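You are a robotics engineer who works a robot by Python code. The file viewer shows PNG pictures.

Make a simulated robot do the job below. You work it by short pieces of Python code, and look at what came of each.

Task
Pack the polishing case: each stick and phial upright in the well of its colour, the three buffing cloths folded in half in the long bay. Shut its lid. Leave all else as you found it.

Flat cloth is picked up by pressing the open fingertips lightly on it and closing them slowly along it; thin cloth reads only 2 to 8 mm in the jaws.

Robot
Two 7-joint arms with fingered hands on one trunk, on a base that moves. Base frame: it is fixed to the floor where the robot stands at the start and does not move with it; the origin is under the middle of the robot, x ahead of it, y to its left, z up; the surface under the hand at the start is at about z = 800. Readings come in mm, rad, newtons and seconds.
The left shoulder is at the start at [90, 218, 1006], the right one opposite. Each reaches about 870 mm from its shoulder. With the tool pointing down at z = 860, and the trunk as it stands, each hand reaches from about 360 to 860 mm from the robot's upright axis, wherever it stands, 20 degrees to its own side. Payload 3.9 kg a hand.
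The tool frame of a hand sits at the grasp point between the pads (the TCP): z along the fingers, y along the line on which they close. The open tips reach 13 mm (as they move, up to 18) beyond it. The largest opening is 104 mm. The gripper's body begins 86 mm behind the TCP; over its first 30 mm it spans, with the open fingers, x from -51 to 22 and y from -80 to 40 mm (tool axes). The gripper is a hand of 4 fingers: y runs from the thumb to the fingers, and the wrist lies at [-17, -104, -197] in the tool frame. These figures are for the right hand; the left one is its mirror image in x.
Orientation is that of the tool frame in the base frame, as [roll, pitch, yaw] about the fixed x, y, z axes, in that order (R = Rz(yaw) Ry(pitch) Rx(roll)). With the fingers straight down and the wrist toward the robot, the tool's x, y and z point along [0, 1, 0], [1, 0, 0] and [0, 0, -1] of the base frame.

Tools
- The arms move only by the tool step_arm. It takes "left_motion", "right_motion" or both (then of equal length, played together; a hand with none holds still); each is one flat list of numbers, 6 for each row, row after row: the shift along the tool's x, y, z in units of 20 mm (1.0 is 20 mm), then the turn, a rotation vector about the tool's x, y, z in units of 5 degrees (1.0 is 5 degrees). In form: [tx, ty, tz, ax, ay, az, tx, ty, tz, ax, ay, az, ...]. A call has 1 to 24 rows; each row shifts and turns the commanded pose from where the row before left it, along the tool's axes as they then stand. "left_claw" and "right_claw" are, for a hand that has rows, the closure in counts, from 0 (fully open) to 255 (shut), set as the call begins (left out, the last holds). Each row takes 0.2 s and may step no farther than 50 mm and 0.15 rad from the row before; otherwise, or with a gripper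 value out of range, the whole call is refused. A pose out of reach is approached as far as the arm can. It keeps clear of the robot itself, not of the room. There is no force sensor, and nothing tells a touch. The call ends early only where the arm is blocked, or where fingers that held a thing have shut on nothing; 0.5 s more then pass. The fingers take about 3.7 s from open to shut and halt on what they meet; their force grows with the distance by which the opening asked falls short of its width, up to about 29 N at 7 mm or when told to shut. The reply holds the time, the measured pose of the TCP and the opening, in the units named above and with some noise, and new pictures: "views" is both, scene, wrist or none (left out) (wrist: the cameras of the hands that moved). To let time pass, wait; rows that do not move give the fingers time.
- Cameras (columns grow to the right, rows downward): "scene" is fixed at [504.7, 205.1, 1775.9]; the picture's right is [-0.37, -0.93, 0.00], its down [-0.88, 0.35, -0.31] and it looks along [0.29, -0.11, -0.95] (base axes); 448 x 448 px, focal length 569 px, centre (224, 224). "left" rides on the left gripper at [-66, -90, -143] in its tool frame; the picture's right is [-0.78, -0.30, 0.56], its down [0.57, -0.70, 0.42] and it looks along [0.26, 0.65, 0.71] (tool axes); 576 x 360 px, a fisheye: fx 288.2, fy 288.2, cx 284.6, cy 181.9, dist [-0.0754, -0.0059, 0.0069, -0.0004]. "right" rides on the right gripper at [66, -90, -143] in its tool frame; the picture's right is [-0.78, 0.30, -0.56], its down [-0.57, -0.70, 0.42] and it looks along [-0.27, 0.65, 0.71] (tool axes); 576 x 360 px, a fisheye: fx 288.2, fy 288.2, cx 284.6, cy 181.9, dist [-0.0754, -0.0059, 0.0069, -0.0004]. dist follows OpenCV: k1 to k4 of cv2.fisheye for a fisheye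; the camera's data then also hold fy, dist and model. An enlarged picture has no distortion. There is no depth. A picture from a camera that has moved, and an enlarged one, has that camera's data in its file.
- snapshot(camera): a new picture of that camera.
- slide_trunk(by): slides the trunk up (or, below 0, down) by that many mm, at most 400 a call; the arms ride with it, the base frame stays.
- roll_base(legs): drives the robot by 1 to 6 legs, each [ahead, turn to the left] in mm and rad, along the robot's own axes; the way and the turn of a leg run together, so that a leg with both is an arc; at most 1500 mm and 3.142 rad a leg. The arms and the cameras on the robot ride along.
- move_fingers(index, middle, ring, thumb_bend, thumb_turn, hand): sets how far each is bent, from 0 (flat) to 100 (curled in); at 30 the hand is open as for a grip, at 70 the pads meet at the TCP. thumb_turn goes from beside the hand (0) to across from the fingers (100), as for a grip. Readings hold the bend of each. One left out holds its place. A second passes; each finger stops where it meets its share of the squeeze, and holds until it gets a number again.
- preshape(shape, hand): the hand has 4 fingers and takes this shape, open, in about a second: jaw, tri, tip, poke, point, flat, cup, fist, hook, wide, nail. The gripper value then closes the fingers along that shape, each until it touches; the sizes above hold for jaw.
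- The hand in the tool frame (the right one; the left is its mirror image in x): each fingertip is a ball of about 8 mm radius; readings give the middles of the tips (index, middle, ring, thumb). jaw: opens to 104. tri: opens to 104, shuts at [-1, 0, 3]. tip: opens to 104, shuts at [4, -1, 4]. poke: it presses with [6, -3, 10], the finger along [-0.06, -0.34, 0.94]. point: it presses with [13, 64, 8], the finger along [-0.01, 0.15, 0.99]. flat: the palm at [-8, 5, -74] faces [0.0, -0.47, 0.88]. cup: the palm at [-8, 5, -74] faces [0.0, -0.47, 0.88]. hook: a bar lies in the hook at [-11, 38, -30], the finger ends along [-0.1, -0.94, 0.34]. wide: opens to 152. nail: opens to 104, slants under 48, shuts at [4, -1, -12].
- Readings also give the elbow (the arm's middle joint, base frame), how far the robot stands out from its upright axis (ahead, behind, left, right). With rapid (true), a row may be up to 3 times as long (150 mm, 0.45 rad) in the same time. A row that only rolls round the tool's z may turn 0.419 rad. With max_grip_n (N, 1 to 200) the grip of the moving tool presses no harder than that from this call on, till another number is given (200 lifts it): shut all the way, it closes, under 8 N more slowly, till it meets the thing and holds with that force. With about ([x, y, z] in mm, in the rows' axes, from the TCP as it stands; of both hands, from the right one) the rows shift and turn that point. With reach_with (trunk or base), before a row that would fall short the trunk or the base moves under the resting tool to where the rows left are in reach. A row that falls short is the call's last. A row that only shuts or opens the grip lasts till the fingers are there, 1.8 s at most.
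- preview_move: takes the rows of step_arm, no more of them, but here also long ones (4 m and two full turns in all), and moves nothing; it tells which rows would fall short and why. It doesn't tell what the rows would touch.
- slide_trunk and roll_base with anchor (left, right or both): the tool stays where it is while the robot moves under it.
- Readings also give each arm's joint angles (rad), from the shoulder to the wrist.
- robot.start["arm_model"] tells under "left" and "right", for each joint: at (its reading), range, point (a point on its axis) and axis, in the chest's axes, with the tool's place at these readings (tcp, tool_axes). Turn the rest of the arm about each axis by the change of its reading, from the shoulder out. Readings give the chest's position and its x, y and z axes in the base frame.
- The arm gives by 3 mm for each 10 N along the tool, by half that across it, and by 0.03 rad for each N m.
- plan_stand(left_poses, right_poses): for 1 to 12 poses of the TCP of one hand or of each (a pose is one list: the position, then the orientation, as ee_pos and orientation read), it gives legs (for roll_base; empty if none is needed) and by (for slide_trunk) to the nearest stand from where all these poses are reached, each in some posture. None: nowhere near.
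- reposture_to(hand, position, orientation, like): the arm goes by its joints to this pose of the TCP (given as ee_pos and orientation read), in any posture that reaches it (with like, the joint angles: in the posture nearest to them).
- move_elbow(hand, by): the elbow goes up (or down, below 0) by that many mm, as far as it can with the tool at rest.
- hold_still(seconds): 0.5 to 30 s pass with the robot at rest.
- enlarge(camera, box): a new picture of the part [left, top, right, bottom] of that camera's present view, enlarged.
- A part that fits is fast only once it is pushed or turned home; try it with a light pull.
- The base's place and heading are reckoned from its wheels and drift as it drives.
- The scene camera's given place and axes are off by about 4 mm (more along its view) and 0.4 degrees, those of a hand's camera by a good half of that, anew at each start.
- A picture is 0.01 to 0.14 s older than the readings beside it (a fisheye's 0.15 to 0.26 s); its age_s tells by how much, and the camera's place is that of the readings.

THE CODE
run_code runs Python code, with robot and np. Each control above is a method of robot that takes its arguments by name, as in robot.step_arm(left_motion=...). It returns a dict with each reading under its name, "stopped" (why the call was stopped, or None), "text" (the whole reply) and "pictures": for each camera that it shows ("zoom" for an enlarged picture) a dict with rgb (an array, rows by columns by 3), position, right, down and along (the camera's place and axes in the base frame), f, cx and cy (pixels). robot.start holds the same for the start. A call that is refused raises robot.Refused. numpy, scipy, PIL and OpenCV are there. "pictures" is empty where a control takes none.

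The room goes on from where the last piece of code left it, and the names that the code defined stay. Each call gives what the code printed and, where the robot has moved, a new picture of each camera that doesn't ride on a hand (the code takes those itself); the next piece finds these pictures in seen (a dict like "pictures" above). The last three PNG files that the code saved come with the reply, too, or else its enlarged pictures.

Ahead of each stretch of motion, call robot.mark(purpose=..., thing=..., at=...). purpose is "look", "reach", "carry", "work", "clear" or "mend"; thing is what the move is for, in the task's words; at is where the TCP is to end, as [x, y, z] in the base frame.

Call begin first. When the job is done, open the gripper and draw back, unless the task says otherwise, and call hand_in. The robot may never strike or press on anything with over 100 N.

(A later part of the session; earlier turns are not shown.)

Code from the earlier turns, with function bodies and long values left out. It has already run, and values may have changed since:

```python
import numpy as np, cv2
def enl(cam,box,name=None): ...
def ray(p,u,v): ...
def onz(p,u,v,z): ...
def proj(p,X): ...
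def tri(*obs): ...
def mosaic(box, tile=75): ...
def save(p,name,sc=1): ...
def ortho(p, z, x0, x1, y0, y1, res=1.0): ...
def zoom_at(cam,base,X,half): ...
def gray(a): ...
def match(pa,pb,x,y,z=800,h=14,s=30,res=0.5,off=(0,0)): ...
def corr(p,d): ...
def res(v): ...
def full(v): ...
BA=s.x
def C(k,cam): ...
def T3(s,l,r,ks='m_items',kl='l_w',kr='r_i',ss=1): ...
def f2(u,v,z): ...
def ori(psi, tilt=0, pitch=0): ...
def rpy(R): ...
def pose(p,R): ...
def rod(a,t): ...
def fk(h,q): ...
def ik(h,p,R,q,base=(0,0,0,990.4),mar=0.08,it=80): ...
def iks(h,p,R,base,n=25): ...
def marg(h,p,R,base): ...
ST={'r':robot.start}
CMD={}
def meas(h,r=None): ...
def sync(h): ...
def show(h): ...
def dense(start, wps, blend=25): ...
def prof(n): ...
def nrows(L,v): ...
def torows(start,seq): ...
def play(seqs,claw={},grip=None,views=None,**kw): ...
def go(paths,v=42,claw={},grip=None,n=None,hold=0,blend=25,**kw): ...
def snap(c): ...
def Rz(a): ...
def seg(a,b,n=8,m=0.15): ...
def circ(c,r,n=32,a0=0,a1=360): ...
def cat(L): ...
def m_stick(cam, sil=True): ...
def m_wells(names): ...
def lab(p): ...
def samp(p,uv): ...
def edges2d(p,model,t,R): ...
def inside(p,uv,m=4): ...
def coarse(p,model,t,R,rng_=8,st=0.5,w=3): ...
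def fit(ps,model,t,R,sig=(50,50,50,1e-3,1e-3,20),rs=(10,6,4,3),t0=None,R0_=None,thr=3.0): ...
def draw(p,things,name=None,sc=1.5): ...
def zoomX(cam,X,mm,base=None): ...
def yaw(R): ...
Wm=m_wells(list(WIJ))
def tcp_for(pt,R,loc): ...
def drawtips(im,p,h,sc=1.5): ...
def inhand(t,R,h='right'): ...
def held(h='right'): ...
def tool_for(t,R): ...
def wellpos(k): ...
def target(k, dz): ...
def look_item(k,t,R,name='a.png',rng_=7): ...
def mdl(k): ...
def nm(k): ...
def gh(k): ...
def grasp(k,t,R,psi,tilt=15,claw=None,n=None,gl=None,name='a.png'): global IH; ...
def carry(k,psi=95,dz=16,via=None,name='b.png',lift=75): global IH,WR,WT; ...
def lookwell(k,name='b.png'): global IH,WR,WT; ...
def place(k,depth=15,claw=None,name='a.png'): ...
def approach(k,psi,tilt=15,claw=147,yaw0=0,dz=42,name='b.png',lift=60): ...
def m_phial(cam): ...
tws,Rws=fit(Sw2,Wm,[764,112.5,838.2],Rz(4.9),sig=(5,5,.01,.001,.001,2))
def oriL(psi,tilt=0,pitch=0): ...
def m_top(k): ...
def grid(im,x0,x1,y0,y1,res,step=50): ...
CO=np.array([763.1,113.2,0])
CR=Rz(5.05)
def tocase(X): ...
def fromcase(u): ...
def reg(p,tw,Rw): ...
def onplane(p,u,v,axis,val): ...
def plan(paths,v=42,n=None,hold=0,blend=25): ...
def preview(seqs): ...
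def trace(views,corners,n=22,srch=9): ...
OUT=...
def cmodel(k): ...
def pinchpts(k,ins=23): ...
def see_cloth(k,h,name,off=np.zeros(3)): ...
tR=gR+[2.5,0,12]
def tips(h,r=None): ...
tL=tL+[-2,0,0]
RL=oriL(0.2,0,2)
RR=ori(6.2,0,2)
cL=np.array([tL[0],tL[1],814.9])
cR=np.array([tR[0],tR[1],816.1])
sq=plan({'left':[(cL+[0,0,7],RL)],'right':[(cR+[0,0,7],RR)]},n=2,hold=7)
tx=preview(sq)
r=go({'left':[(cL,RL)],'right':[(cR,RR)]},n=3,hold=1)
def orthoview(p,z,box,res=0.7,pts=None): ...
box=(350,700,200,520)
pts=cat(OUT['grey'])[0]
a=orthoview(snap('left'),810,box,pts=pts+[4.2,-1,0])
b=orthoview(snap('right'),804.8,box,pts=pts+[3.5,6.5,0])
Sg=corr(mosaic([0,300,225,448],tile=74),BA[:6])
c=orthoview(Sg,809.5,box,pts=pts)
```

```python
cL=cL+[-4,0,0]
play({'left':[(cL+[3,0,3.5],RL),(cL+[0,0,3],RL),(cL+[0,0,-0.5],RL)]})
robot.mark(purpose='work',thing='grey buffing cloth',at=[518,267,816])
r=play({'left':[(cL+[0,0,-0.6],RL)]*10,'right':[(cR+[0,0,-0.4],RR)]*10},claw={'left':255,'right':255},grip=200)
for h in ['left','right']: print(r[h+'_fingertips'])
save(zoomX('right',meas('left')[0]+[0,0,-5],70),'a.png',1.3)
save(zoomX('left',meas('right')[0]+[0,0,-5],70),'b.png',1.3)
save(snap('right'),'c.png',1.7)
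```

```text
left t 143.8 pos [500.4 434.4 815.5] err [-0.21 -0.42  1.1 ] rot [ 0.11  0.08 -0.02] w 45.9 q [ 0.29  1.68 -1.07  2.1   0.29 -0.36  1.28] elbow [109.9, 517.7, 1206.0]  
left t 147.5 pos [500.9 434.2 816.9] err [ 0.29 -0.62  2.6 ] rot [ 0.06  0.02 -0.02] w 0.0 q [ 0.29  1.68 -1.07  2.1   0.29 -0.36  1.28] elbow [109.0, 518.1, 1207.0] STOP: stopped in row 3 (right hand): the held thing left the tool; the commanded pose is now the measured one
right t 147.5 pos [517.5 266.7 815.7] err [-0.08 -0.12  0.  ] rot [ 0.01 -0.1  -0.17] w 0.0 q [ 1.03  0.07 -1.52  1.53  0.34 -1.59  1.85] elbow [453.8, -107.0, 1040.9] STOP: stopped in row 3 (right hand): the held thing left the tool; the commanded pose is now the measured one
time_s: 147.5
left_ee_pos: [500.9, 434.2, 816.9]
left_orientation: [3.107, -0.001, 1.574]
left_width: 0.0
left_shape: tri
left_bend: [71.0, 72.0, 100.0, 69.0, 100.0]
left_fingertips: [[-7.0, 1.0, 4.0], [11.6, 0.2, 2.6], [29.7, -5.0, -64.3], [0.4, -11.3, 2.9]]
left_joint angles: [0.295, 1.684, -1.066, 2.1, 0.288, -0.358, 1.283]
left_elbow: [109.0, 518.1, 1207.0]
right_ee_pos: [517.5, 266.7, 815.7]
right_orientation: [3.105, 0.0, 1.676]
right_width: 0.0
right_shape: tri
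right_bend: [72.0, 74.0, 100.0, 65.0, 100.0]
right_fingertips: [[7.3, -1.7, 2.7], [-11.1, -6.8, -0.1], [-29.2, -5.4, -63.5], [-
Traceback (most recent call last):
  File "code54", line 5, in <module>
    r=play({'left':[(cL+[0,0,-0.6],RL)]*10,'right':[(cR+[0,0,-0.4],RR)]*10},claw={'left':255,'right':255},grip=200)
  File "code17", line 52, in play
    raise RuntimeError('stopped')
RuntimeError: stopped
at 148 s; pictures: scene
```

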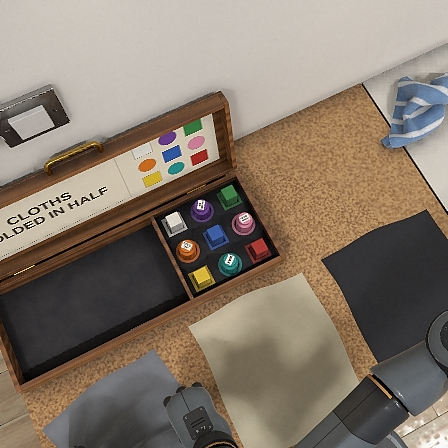

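```python
r=ST['r']
for h in ['left','right']: print(r[h+'_fingertips'])
save(zoomX('right',meas('left')[0]+[0,0,-5],60),'a.png',1.3)
save(zoomX('left',meas('right')[0]+[0,0,-5],60),'b.png',1.3)
a=orthoview(snap('left'),810,box,pts=pts+[4.2,-1,0]); b=orthoview(snap('right'),804.8,box,pts=pts+[3.5,6.5,0]); 
Sg=corr(mosaic([0,300,225,448],tile=74),BA[:6]); c=orthoview(Sg,809.5,box,pts=pts)
save(np.hstack([a,b,c]),'c.png')
```

```text
[[-7.0, 1.0, 4.0], [11.6, 0.2, 2.6], [29.7, -5.0, -64.3], [0.4, -11.3, 2.9]]
[[7.3, -1.7, 2.7], [-11.1, -6.8, -0.1], [-29.2, -5.4, -63.5], [-0.3, -9.9, 0.9]]
at 148 s; pictures: a.png, b.png, c.png
```

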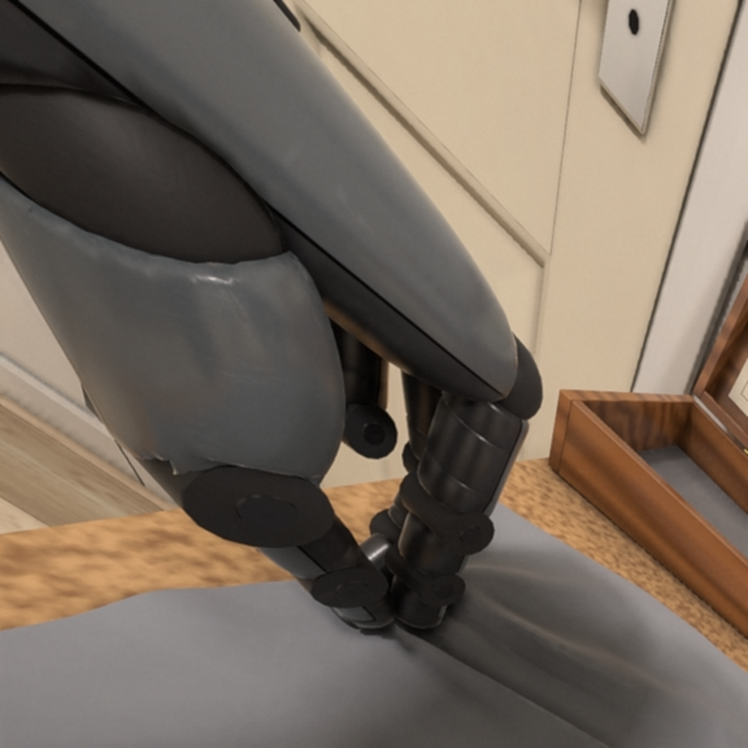

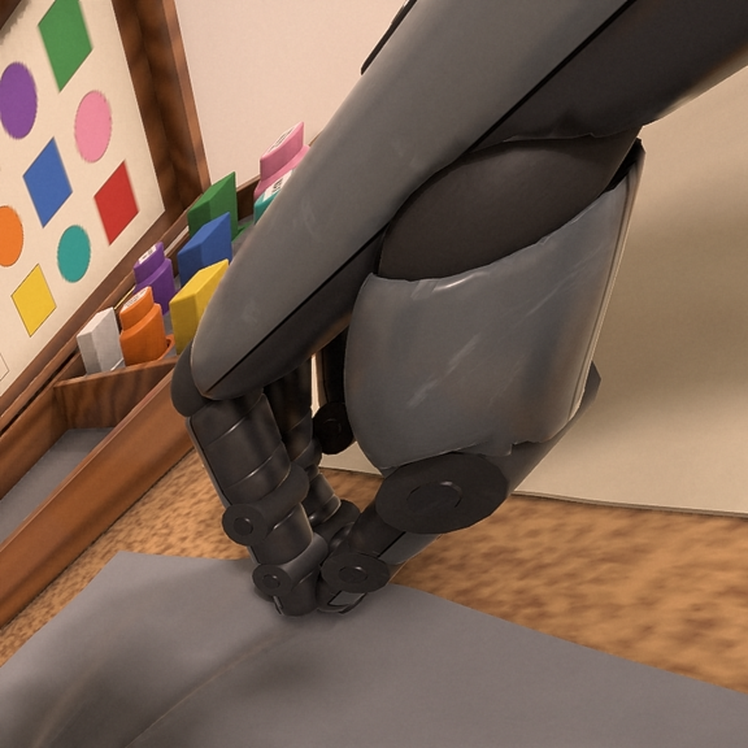

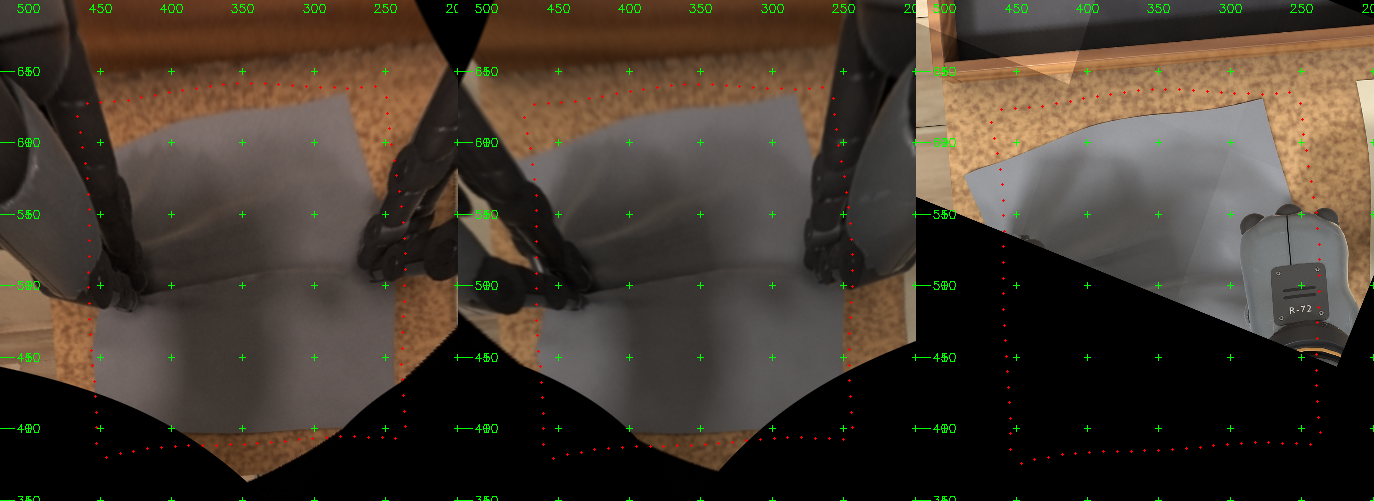

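```python
def zoomS(cam,X,half,base=None):
    base=base or snap(cam); return zoom_at(cam,base,X,half)
save(zoomS('right',meas('left')[0]+[0,0,-5],22),'a.png',1.3)
save(zoomS('left',meas('left')[0]+[0,0,-5],50),'b.png',1.3)
save(zoomS('right',meas('right')[0]+[0,0,-5],50),'c.png',1.3)
```

```text
at 148 s; pictures: a.png, b.png, c.png
```

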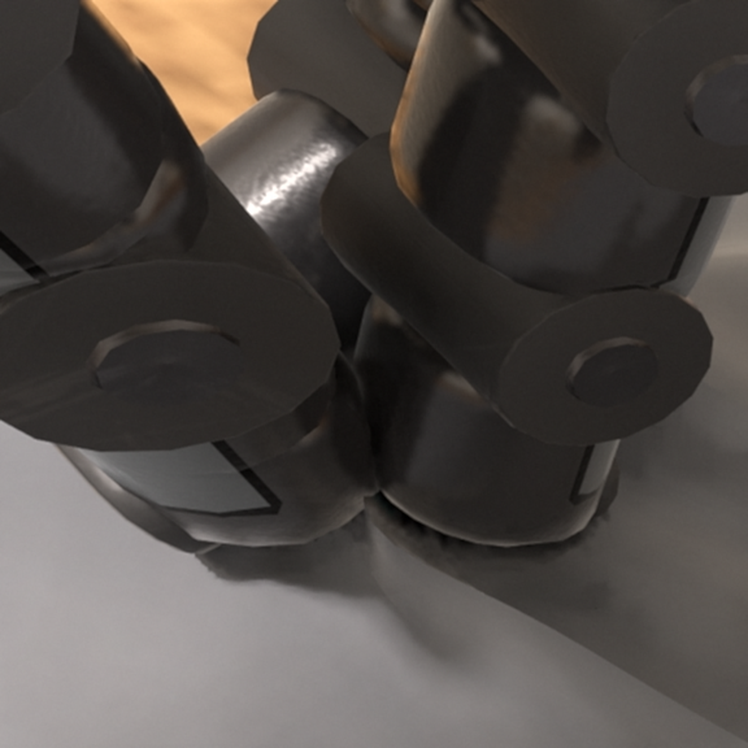

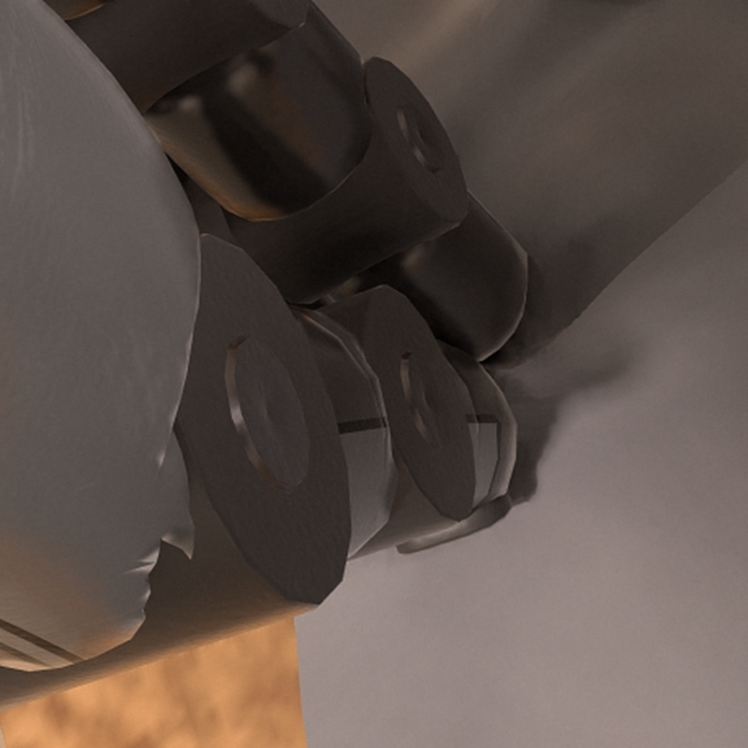

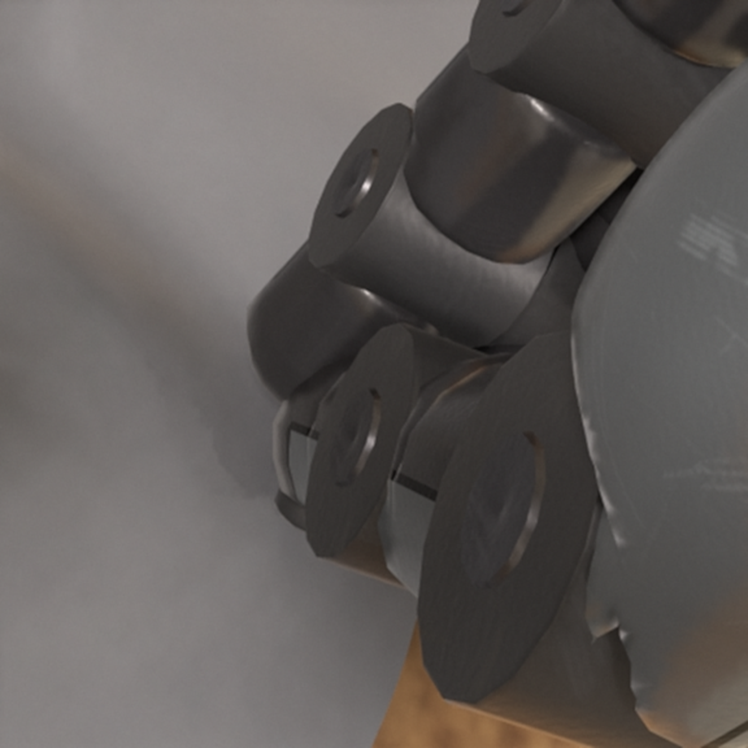

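```python
robot.mark(purpose='mend',thing='grey buffing cloth',at=[518,267,823])
try:
    r=go({'left':[(cL+[0,0,16],RL)],'right':[(cR+[0,0,8],RR)]},n=3,hold=8,claw={'right':110})
except RuntimeError: r=ST['r']
for h in ['left','right']: print(r[h+'_fingertips'])
save(zoomS('right',meas('left')[0]+[0,0,-10],40),'a.png',1.3)
save(snap('right'),'c.png',1.7)
```

```text
left t 149.9 pos [500.5 434.9 830.1] err [-0.11  0.08 -0.8 ] rot [0.06 0.02 0.1 ] w 0.0 q [ 0.31  1.73 -1.06  2.13  0.33 -0.36  1.27] elbow [108.1, 517.0, 1219.1]  
right t 149.9 pos [517.9 266.3 824.1] err [ 0.32 -0.52  0.  ] rot [ 0.01 -0.1  -0.17] w 58.5 q [ 1.04  0.07 -1.51  1.55  0.34 -1.61  1.85] elbow [454.8, -108.1, 1043.2]  
[[-7.7, -0.9, 3.6], [11.1, 1.9, 4.1], [30.2, -5.0, -64.6], [1.0, -8.6, 3.0]]
[[10.3, 38.6, 3.9], [-11.3, 36.7, 3.6], [-30.2, -7.7, -53.7], [0.0, -37.8, 3.2]]
at 150 s; pictures: scene, a.png, c.png
```

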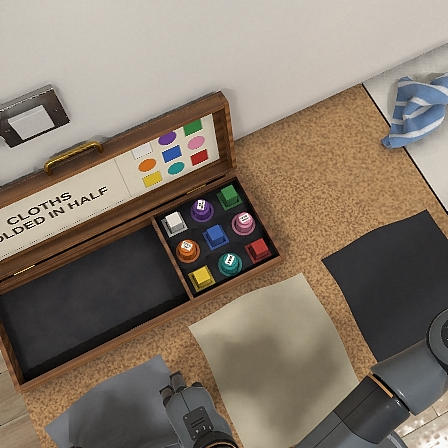

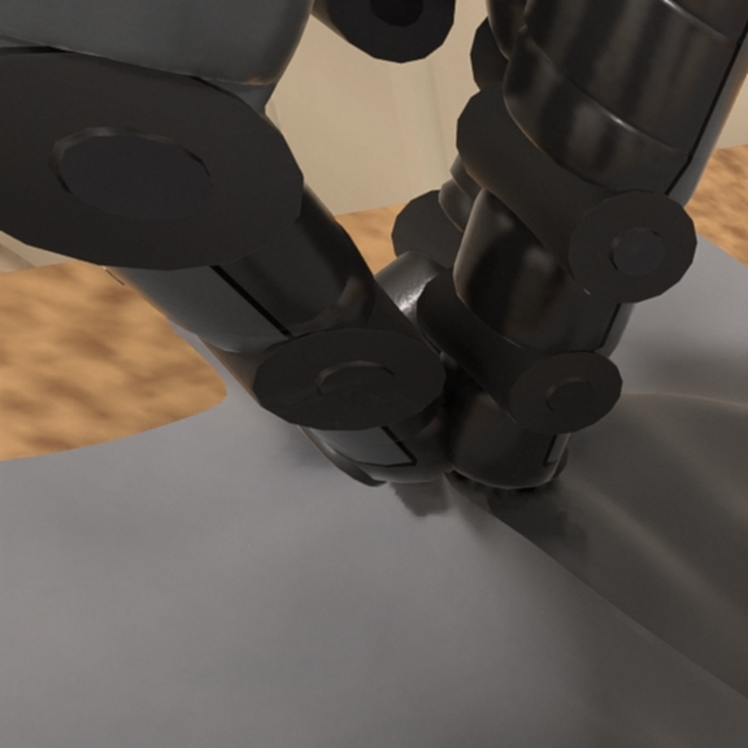

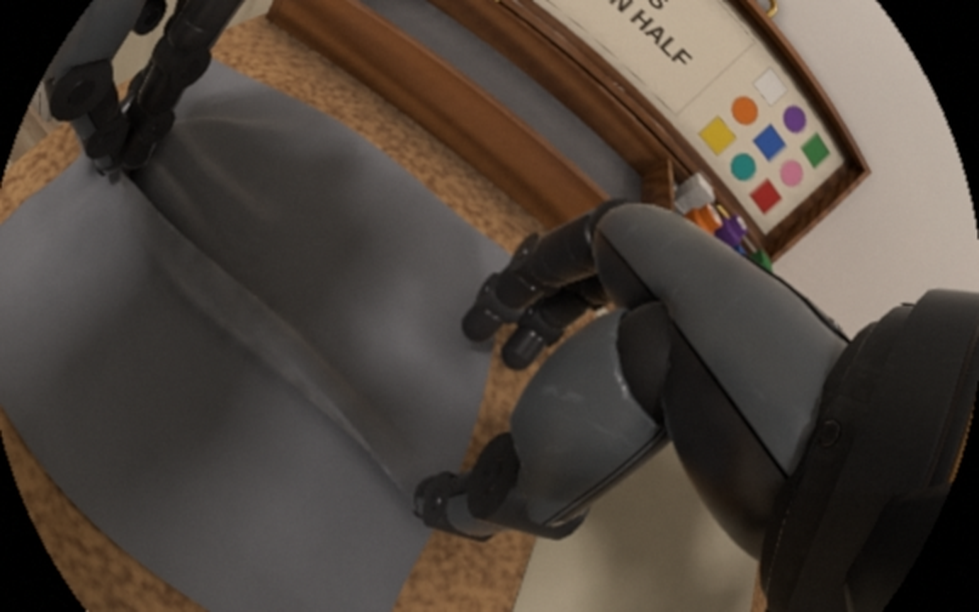

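```python
box=(360,680,200,420)
pr1=enl('right',[60,110,330,360]); pl1=enl('left',[380,20,576,340])
a=orthoview(pl1,809.7,box,0.5,pts=pts+[4.2,-1,0]); b=orthoview(pr1,804.8,box,0.5,pts=pts+[3.5,6.5,0]); 
Sg=corr(mosaic([74,300,225,448],tile=74),BA[:6]); c=orthoview(Sg,809.5,box,0.5,pts=pts)
save(np.hstack([a,b,c]),'c.png')
```

```text
at 150 s; pictures: c.png
```

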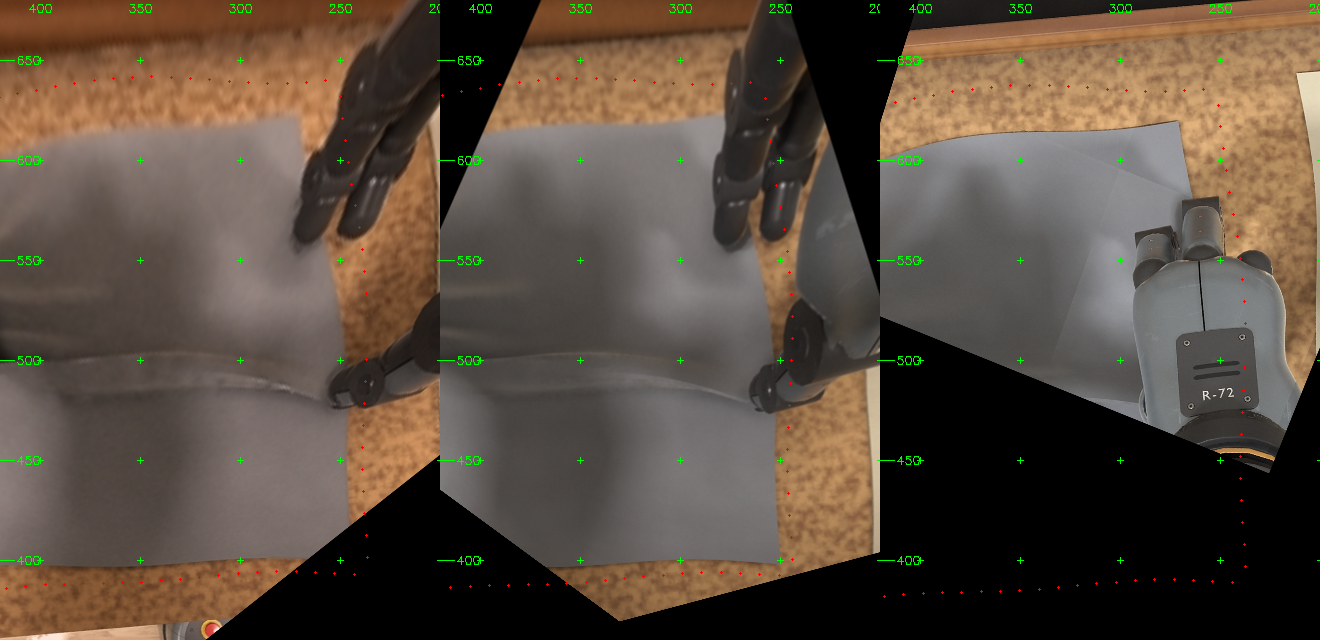

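```python
RR=ori(11,0,0.5); cR=np.array([513,283,814.7])
sq=plan({'right':[(cR+[0,-6,16],RR),(cR+[0,0,12],RR),(cR,RR)]},v=9,blend=4,hold=1)
tx=preview(sq); print(tx[:100]); assert 'every row' in tx
r=play(sq); print(r['right_fingertips'],tips('right')[:,2])
save(zoomX('left',meas('right')[0]+[0,0,-5],50),'a.png',1.3)
try: r=play({'right':[CMD['right']]*2},claw={'right':255})
except RuntimeError: r=ST['r']
print(r['right_fingertips'])
save(zoomS('left',meas('right')[0]+[0,0,-10],45),'b.png',1.3)
save(snap('right'),'c.png',1.7)
```

```text
every row is in reach
right fingertips at the last pose, as now bent (base frame): [[549.0, 300.0, 8
right t 151.8 pos [512.8 283.5 816. ] err [-0.2  0.5  1.3] rot [ 0.19 -0.07  0.01] w 58.8 q [ 1.05  0.05 -1.51  1.5   0.36 -1.53  1.78] elbow [452.1, -99.9, 1043.1]  
[[10.3, 38.6, 3.9], [-11.3, 36.7, 3.6], [-30.2, -7.7, -53.7], [0.0, -37.8, 3.2]] [812.54 812.76 812.4 ]
right t 155.5 pos [513.5 282.2 816.5] err [ 0.5 -0.8  1.8] rot [ 0.17  0.04 -0.1 ] w 0.0 q [ 1.05  0.05 -1.51  1.5   0.36 -1.53  1.78] elbow [453.1, -101.0, 1043.0]  
[[6.7, -1.1, 2.6], [-10.8, -2.3, 1.4], [-29.8, -7.2, -60.5], [-1.3, -15.4, 1.5]]
at 156 s; pictures: scene, a.png, b.png, c.png
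```

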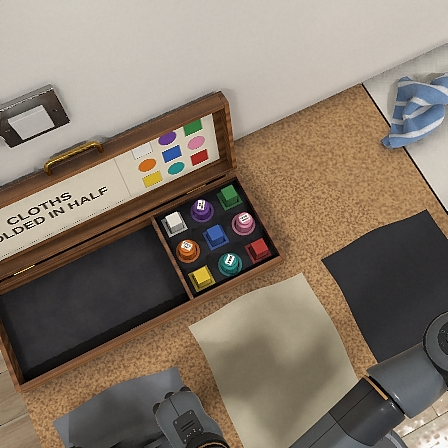

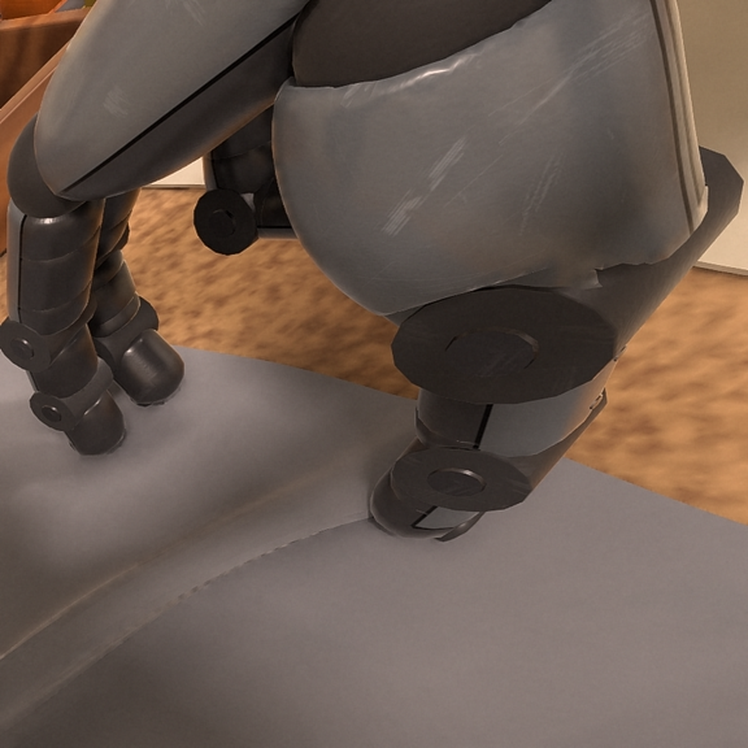

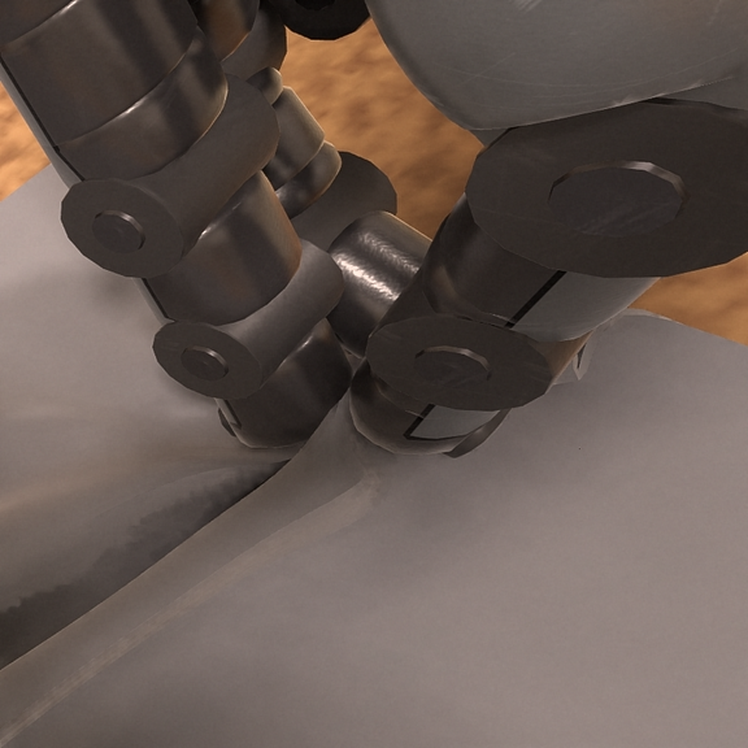

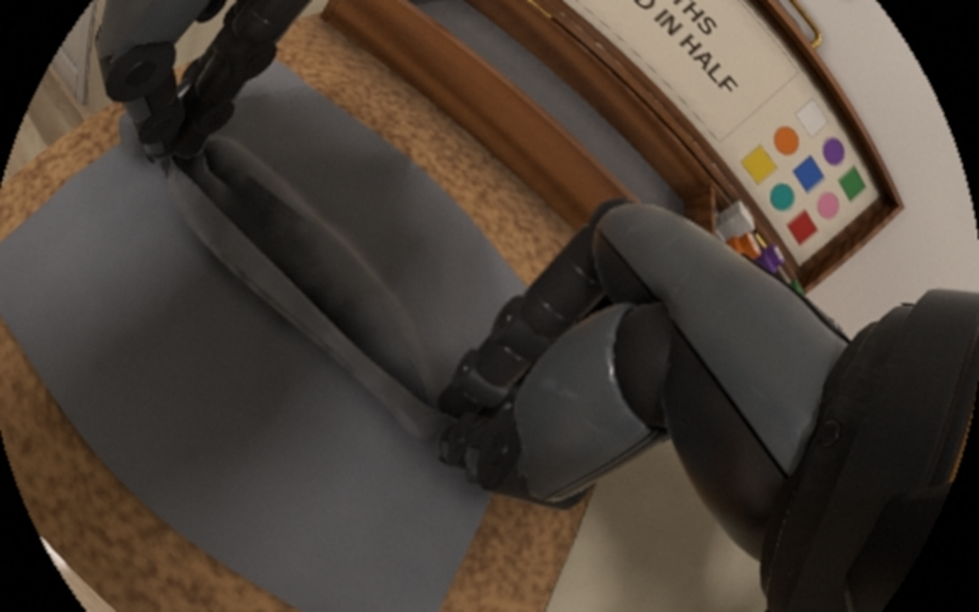

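```python
robot.mark(purpose='carry',thing='grey buffing cloth',at=[560,276,935])
pl0=CMD['left'][0];pr0=CMD['right'][0]
RR2=ori(9,-2,3);RL2=oriL(1,-2,3)
eL=np.array([545,432,935.]);eR=np.array([559,277,931.])
sq=plan({'left':[(pl0+[0,0,4],CMD['left'][1]),(pl0+[2,0,50],RL2),(eL,RL2)],'right':[(pr0+[0,0,16],CMD['right'][1]),(pr0+[2,-2,62],RR2),(eR,RR2)]},v=16,hold=3,blend=20)
tx=preview(sq); print(tx[:100]); assert 'every row' in tx
try: r=play(sq)
except RuntimeError: r=ST['r']
for h in ['left','right']: print(r[h+'_fingertips'])
save(snap('left'),'a.png',1.7);save(snap('right'),'b.png',1.7);save(mosaic([0,290,225,448],tile=112),'c.png')
```

```text
every row is in reach
left fingertips at the last pose, as now bent (base frame): [[544.0, 425.0, 93
left t 158.6 pos [545.  432.  934.2] err [ 0.   0.  -0.8] rot [ 0.11 -0.01 -0.19] w 0.0 q [ 0.56  1.84 -0.98  2.23  0.94 -0.48  0.9 ] elbow [111.0, 510.9, 1261.1]  
right t 158.6 pos [559.7 277.  931. ] err [0.7 0.  0. ] rot [-0.01  0.1   0.07] w 0.0 q [ 1.17  0.14 -1.31  1.64  0.45 -1.66  1.68] elbow [481.0, -111.2, 1084.0]  
[[-7.7, -0.9, 3.6], [11.1, 1.9, 4.1], [30.2, -5.0, -64.6], [1.0, -8.6, 3.0]]
[[6.7, -1.1, 2.6], [-11.3, -4.9, 1.3], [-30.6, -5.2, -64.1], [-1.0, -14.2, 1.8]]
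at 160 s; pictures: scene, a.png, b.png, c.png
```

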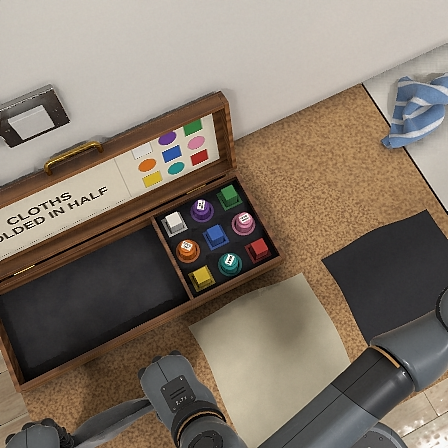

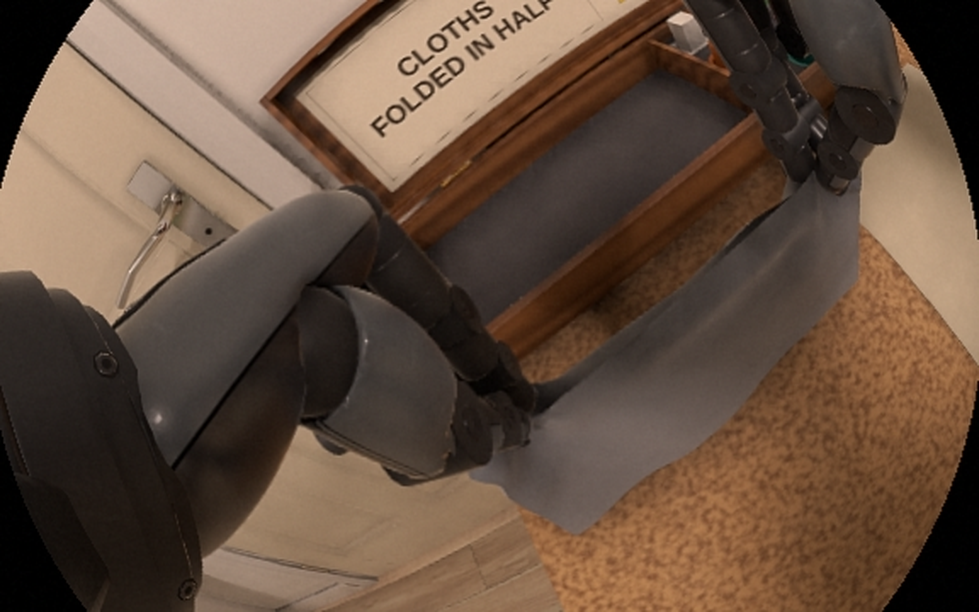

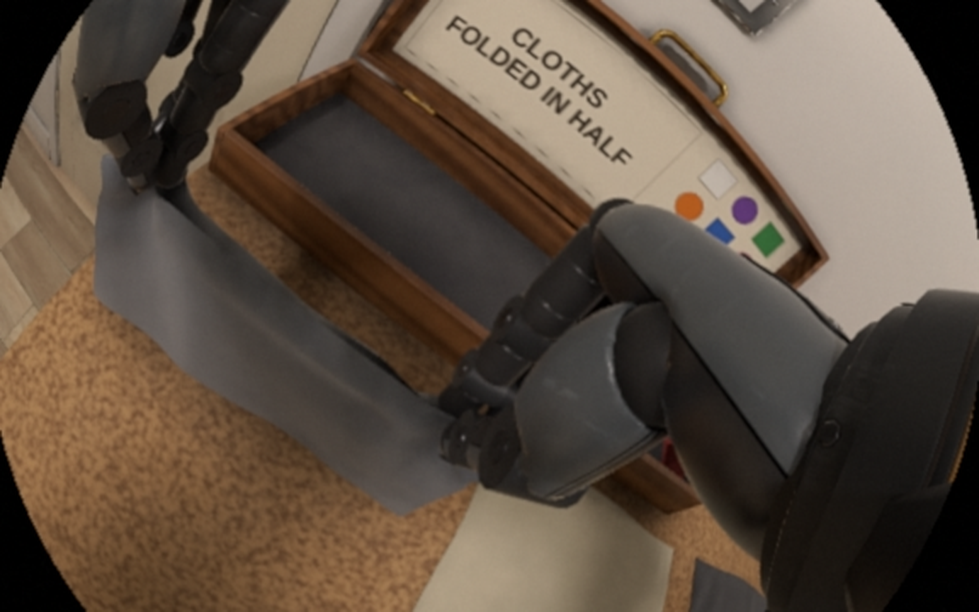

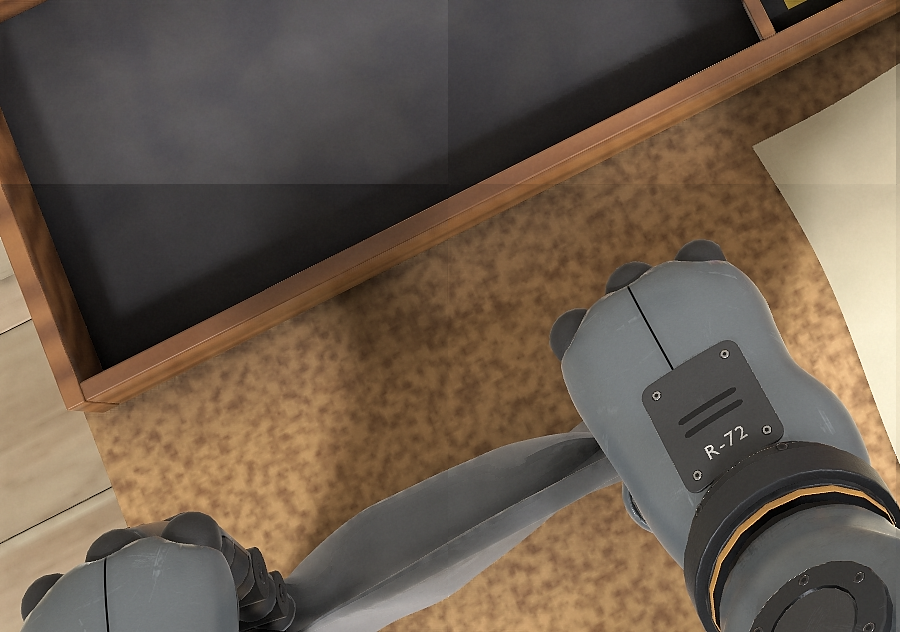

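```python
pl_,pr_=snap('left'),snap('right')
def sh(p,d): q=dict(p);q['position']=p['position']+np.array(d);q.pop('lab',None);return q
A=sh(pl_,[-4.2,1,-0.5]);B=sh(pr_,[-3.5,-6.5,4.7])
print('corners',tri((A,578/1.7,535/1.7),(B,97/1.7,294/1.7)),tri((A,858/1.7,282/1.7),(B,404/1.7,516/1.7)),'top ends',tri((A,469/1.7,476/1.7),(B,104/1.7,156/1.7)))
TO={'left':np.array([6,4,0.]),'right':np.array([6.5,6,0.])}
def bayp(h,x,z,half=84,yc=234): return fromcase([x,yc+(half if h=='left' else -half),z])+TO[h]
def bayR(h,pitch,yw=4): return oriL(5-yw,-2,pitch) if h=='left' else ori(5+yw,-2,pitch)
def lay(zf=833,xf=46,half=84,first=[]):
    W=[(-95,922,8),(-55,900,14),(-22,866,18),(8,zf+3,20),(xf,zf,20)]
    return {h:[(bayp(h,x,z,half),bayR(h,pi)) for x,z,pi in W] for h in ['left','right']}
robot.mark(purpose='carry',thing='grey buffing cloth',at=list(map(float,bayp('right',46,833))))
sq=plan(lay(),v=15,hold=2,blend=15); print(len(sq['left']))
tx=preview(sq); print(tx[:100]); assert 'every row' in tx
try: r=play(sq)
except RuntimeError: r=ST['r']
save(snap('left'),'a.png',1.7);save(snap('right'),'b.png',1.7);save(mosaic([0,200,225,424],tile=112),'c.png')
```

```text
corners (array([509.11, 454.59, 830.62]), [1.0, 1.0]) (array([546.53, 237.56, 814.77]), [1.3, 1.3]) top ends (array([520.66, 451.01, 932.05]), [0.5, 0.5])
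23
every row is in reach
left fingertips at the last pose, as now bent (base frame): [[787.0, 431.0, 83
left t 164.3 pos [788.1 434.6 833.5] err [ 1.17 -3.41  0.5 ] rot [-0.18 -0.09 -0.18] w 0.0 q [ 0.77  0.9  -1.06  1.2   0.58 -0.28  0.81] elbow [284.1, 448.9, 1076.0]  
right t 164.3 pos [800.4 274.7 833.7] err [-1.82  2.03  0.7 ] rot [0.24 0.01 0.01] w 0.0 q [ 1.25 -0.1  -1.65  0.53  0.36 -0.8   1.74] elbow [447.1, -45.1, 1085.2]
at 164 s; pictures: scene, a.png, b.png, c.png
```

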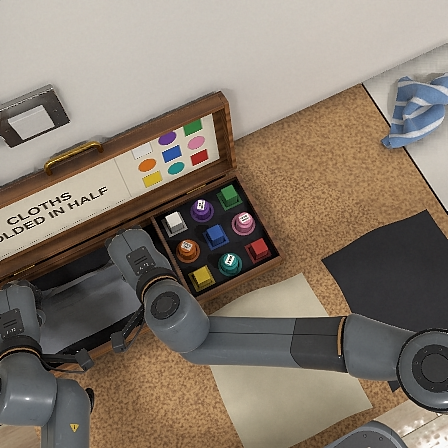

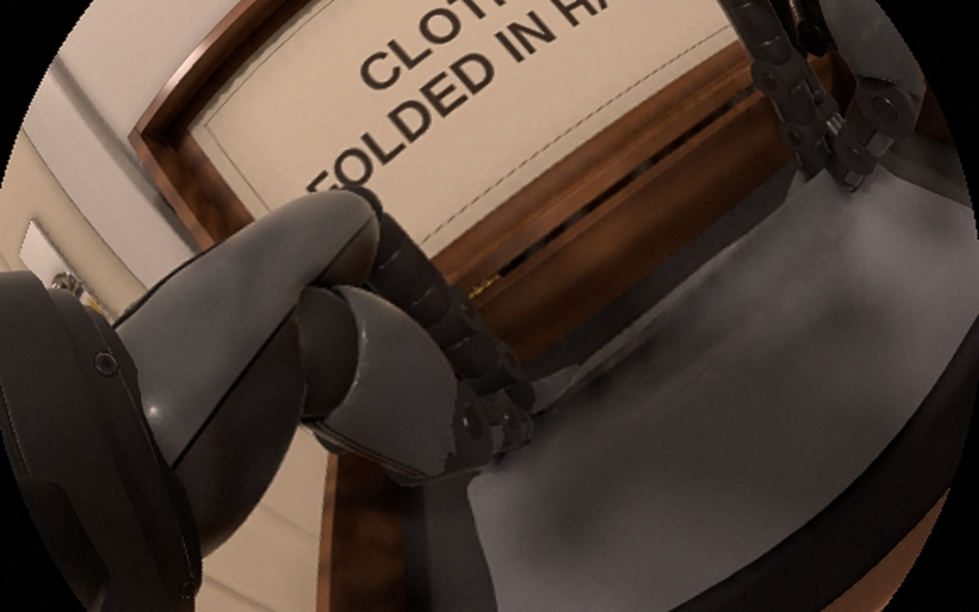

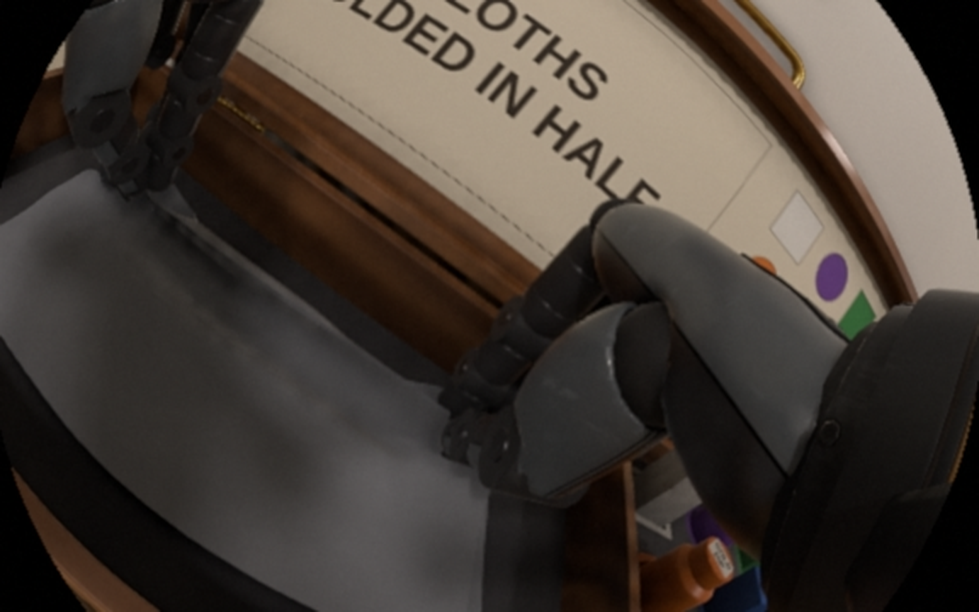

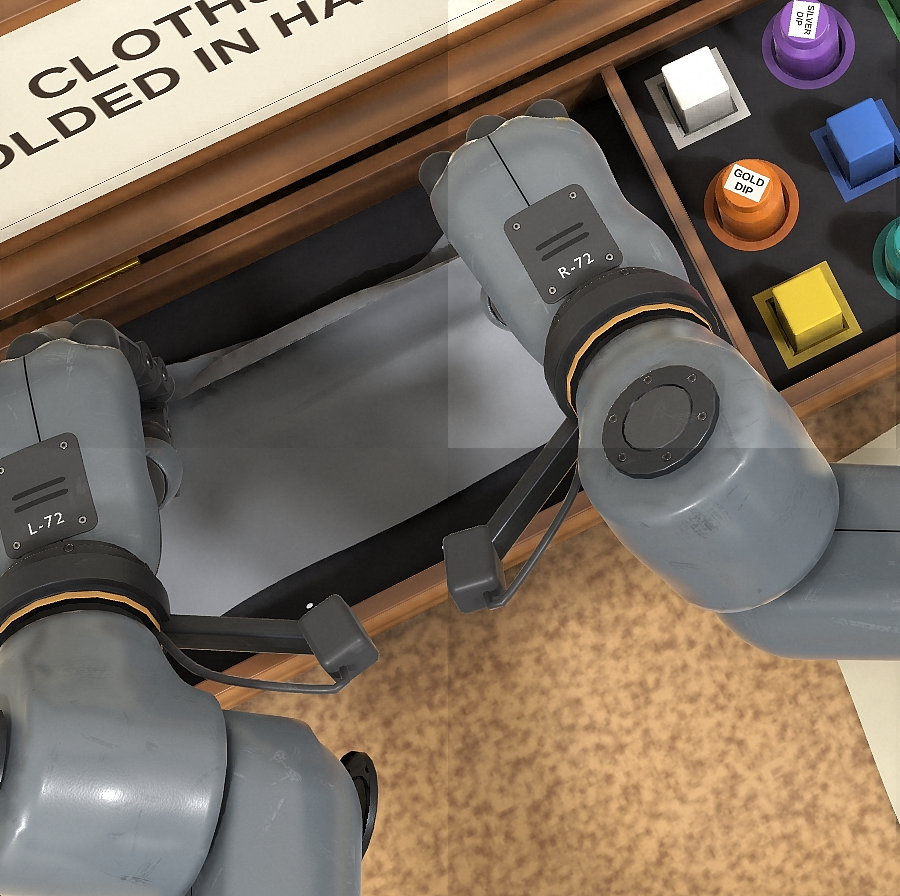

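```python
robot.mark(purpose='clear',thing='grey buffing cloth',at=list(map(float,bayp('right',10,930))))
H2=['left','right']
try:
    r=play({h:[(bayp(h,44,833,81),bayR(h,20))]*5 for h in H2},claw={h:186 for h in H2})
    for h in H2: print(r[h+'_fingertips'])
    r=go({h:[(bayp(h,44,865,81),bayR(h,18)),(bayp(h,25,905,84),bayR(h,12))] for h in H2},v=20,hold=2,blend=15)
except RuntimeError: r=ST['r']
save(snap('left'),'a.png',1.7);save(snap('right'),'b.png',1.7);save(mosaic([0,200,225,424],tile=112),'c.png')
```

```text
left t 165.7 pos [784.9 435.3 833.9] err [-0.3   0.45  0.9 ] rot [ 0.11 -0.09 -0.07] w 29.6 q [ 0.76  0.91 -1.05  1.22  0.57 -0.28  0.82] elbow [281.0, 451.0, 1075.1]  
right t 165.7 pos [800.  274.9 833.9] err [ 0.04 -0.58  0.9 ] rot [ 0.08 -0.13 -0.11] w 27.3 q [ 1.25 -0.11 -1.65  0.52  0.36 -0.8   1.74] elbow [445.1, -44.0, 1085.0]  
[[-8.9, 21.9, 4.1], [10.8, 22.1, 3.9], [29.8, -7.3, -53.8], [-0.1, -22.9, 2.7]]
[[8.8, 21.7, 3.6], [-11.4, 20.8, 3.6], [-29.5, -7.3, -54.5], [0.3, -22.7, 2.9]]
left t 167.8 pos [765.8 436.1 904.6] err [-0.21 -0.07 -0.4 ] rot [ 0.16  0.11 -0.13] w 27.8 q [ 0.98  1.13 -1.21  1.45  0.96 -0.49  0.69] elbow [280.0, 479.0, 1150.0]  
right t 167.8 pos [782.1 270.3 904.8] err [ 0.8  -0.52 -0.2 ] rot [-0.03 -0.13 -0.28] w 29.2 q [ 1.43  0.13 -1.61  0.95  0.66 -1.    1.62] elbow [491.8, -82.0, 1147.0]
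at 168 s; pictures: scene, a.png, b.png, c.png
```

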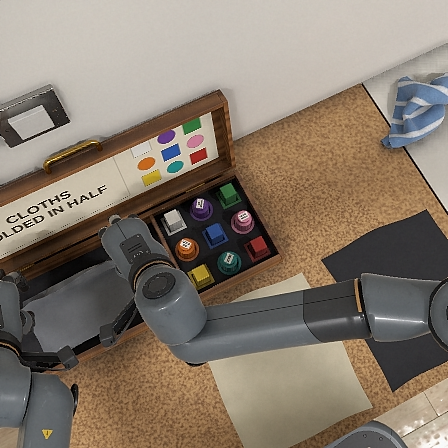

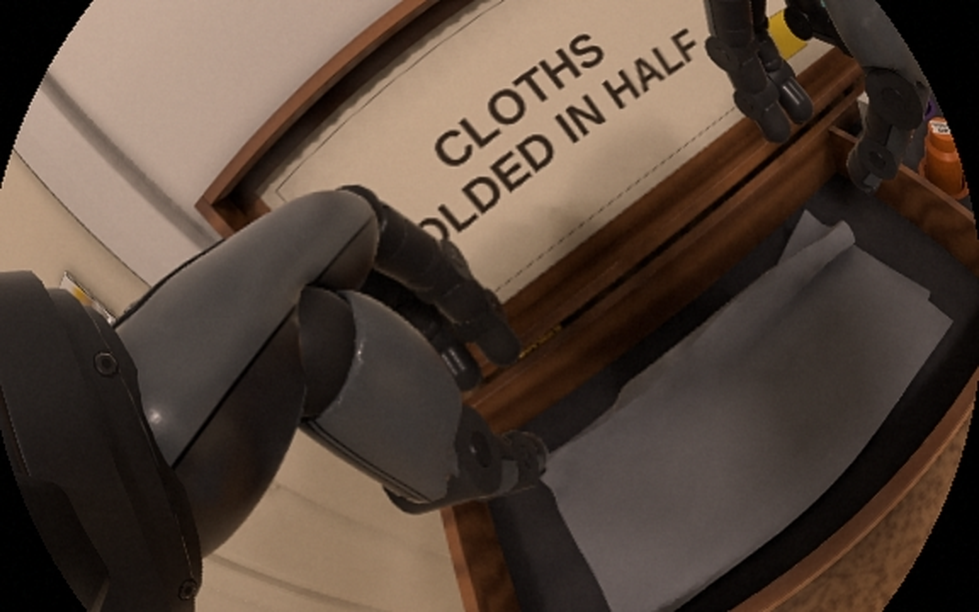

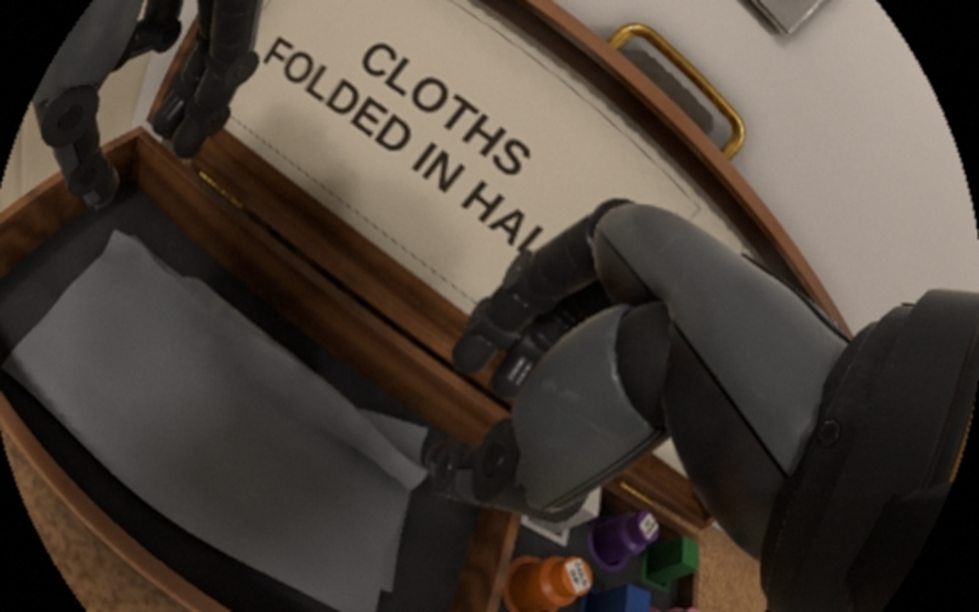

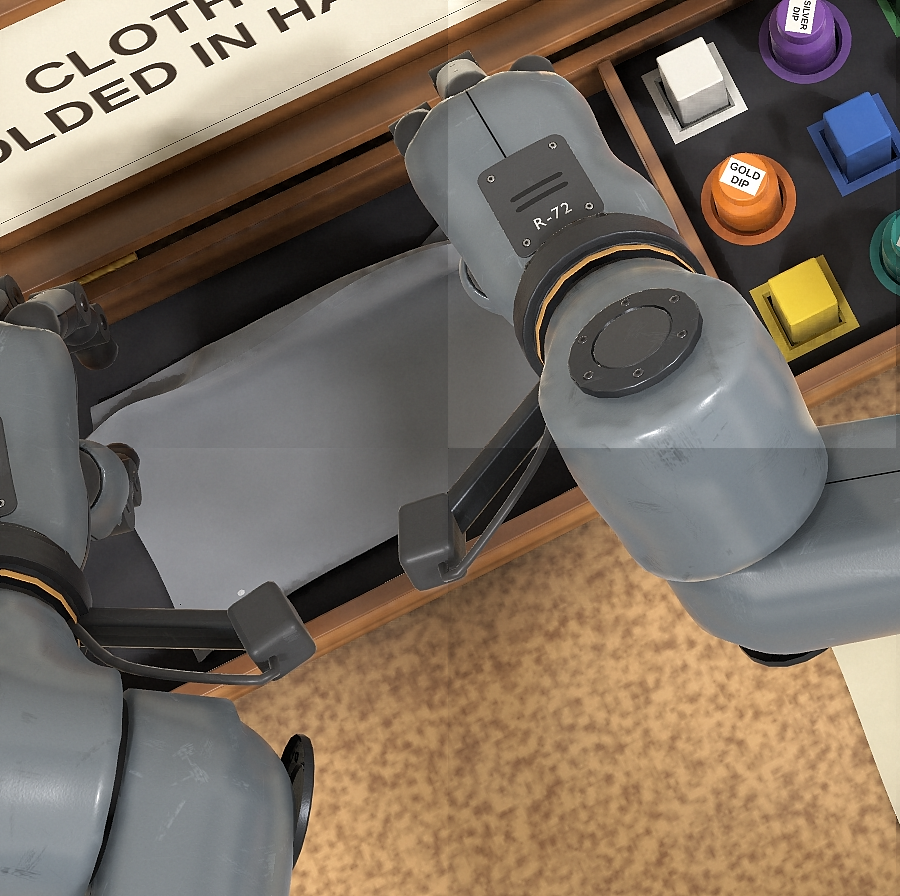

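```python
def case_now():
    global tws,Rws,CO,CR
    S_=corr(mosaic([145,165,295,315]),BA[:6]); t1=coarse(S_,Wm,tws,Rws,6,0.5)
    tws,Rws=fit(S_,Wm,t1,Rws,sig=(5,5,.01,.001,.001,2)); CO=np.array([tws[0],tws[1],0]);CR=Rws; print('case',tws,yaw(Rws),fit.info)
case_now()
def orthocase(p,z,box=(-100,100,70,400),res=0.4,off=np.zeros(3)):
    q=dict(p); q.pop('lab',None); q['position']=tocase(p['position']-off)
    for a in ['right','down','along']: q[a]=CR.T@p[a]
    return grid(ortho(q,z,*box,res),*box,res)
pl1=zoomX('left',fromcase([-10,220,815]),130); pr1=zoomX('right',fromcase([-10,250,815]),130)
save(np.vstack([orthocase(pl1,818,off=np.array([4,-1,0.5])),orthocase(pr1,818,off=np.array([4,6.5,-4.7]))]),'a.png')
save(zoomX('left',fromcase([35,135,815]),45),'b.png',1.4)
save(zoomX('right',fromcase([35,320,815]),45),'c.png',1.4)
```

```text
case [766.01 113.48 838.2 ] 5.165810286564206 (217, 233, 0.48)
at 168 s; pictures: a.png, b.png, c.png
```

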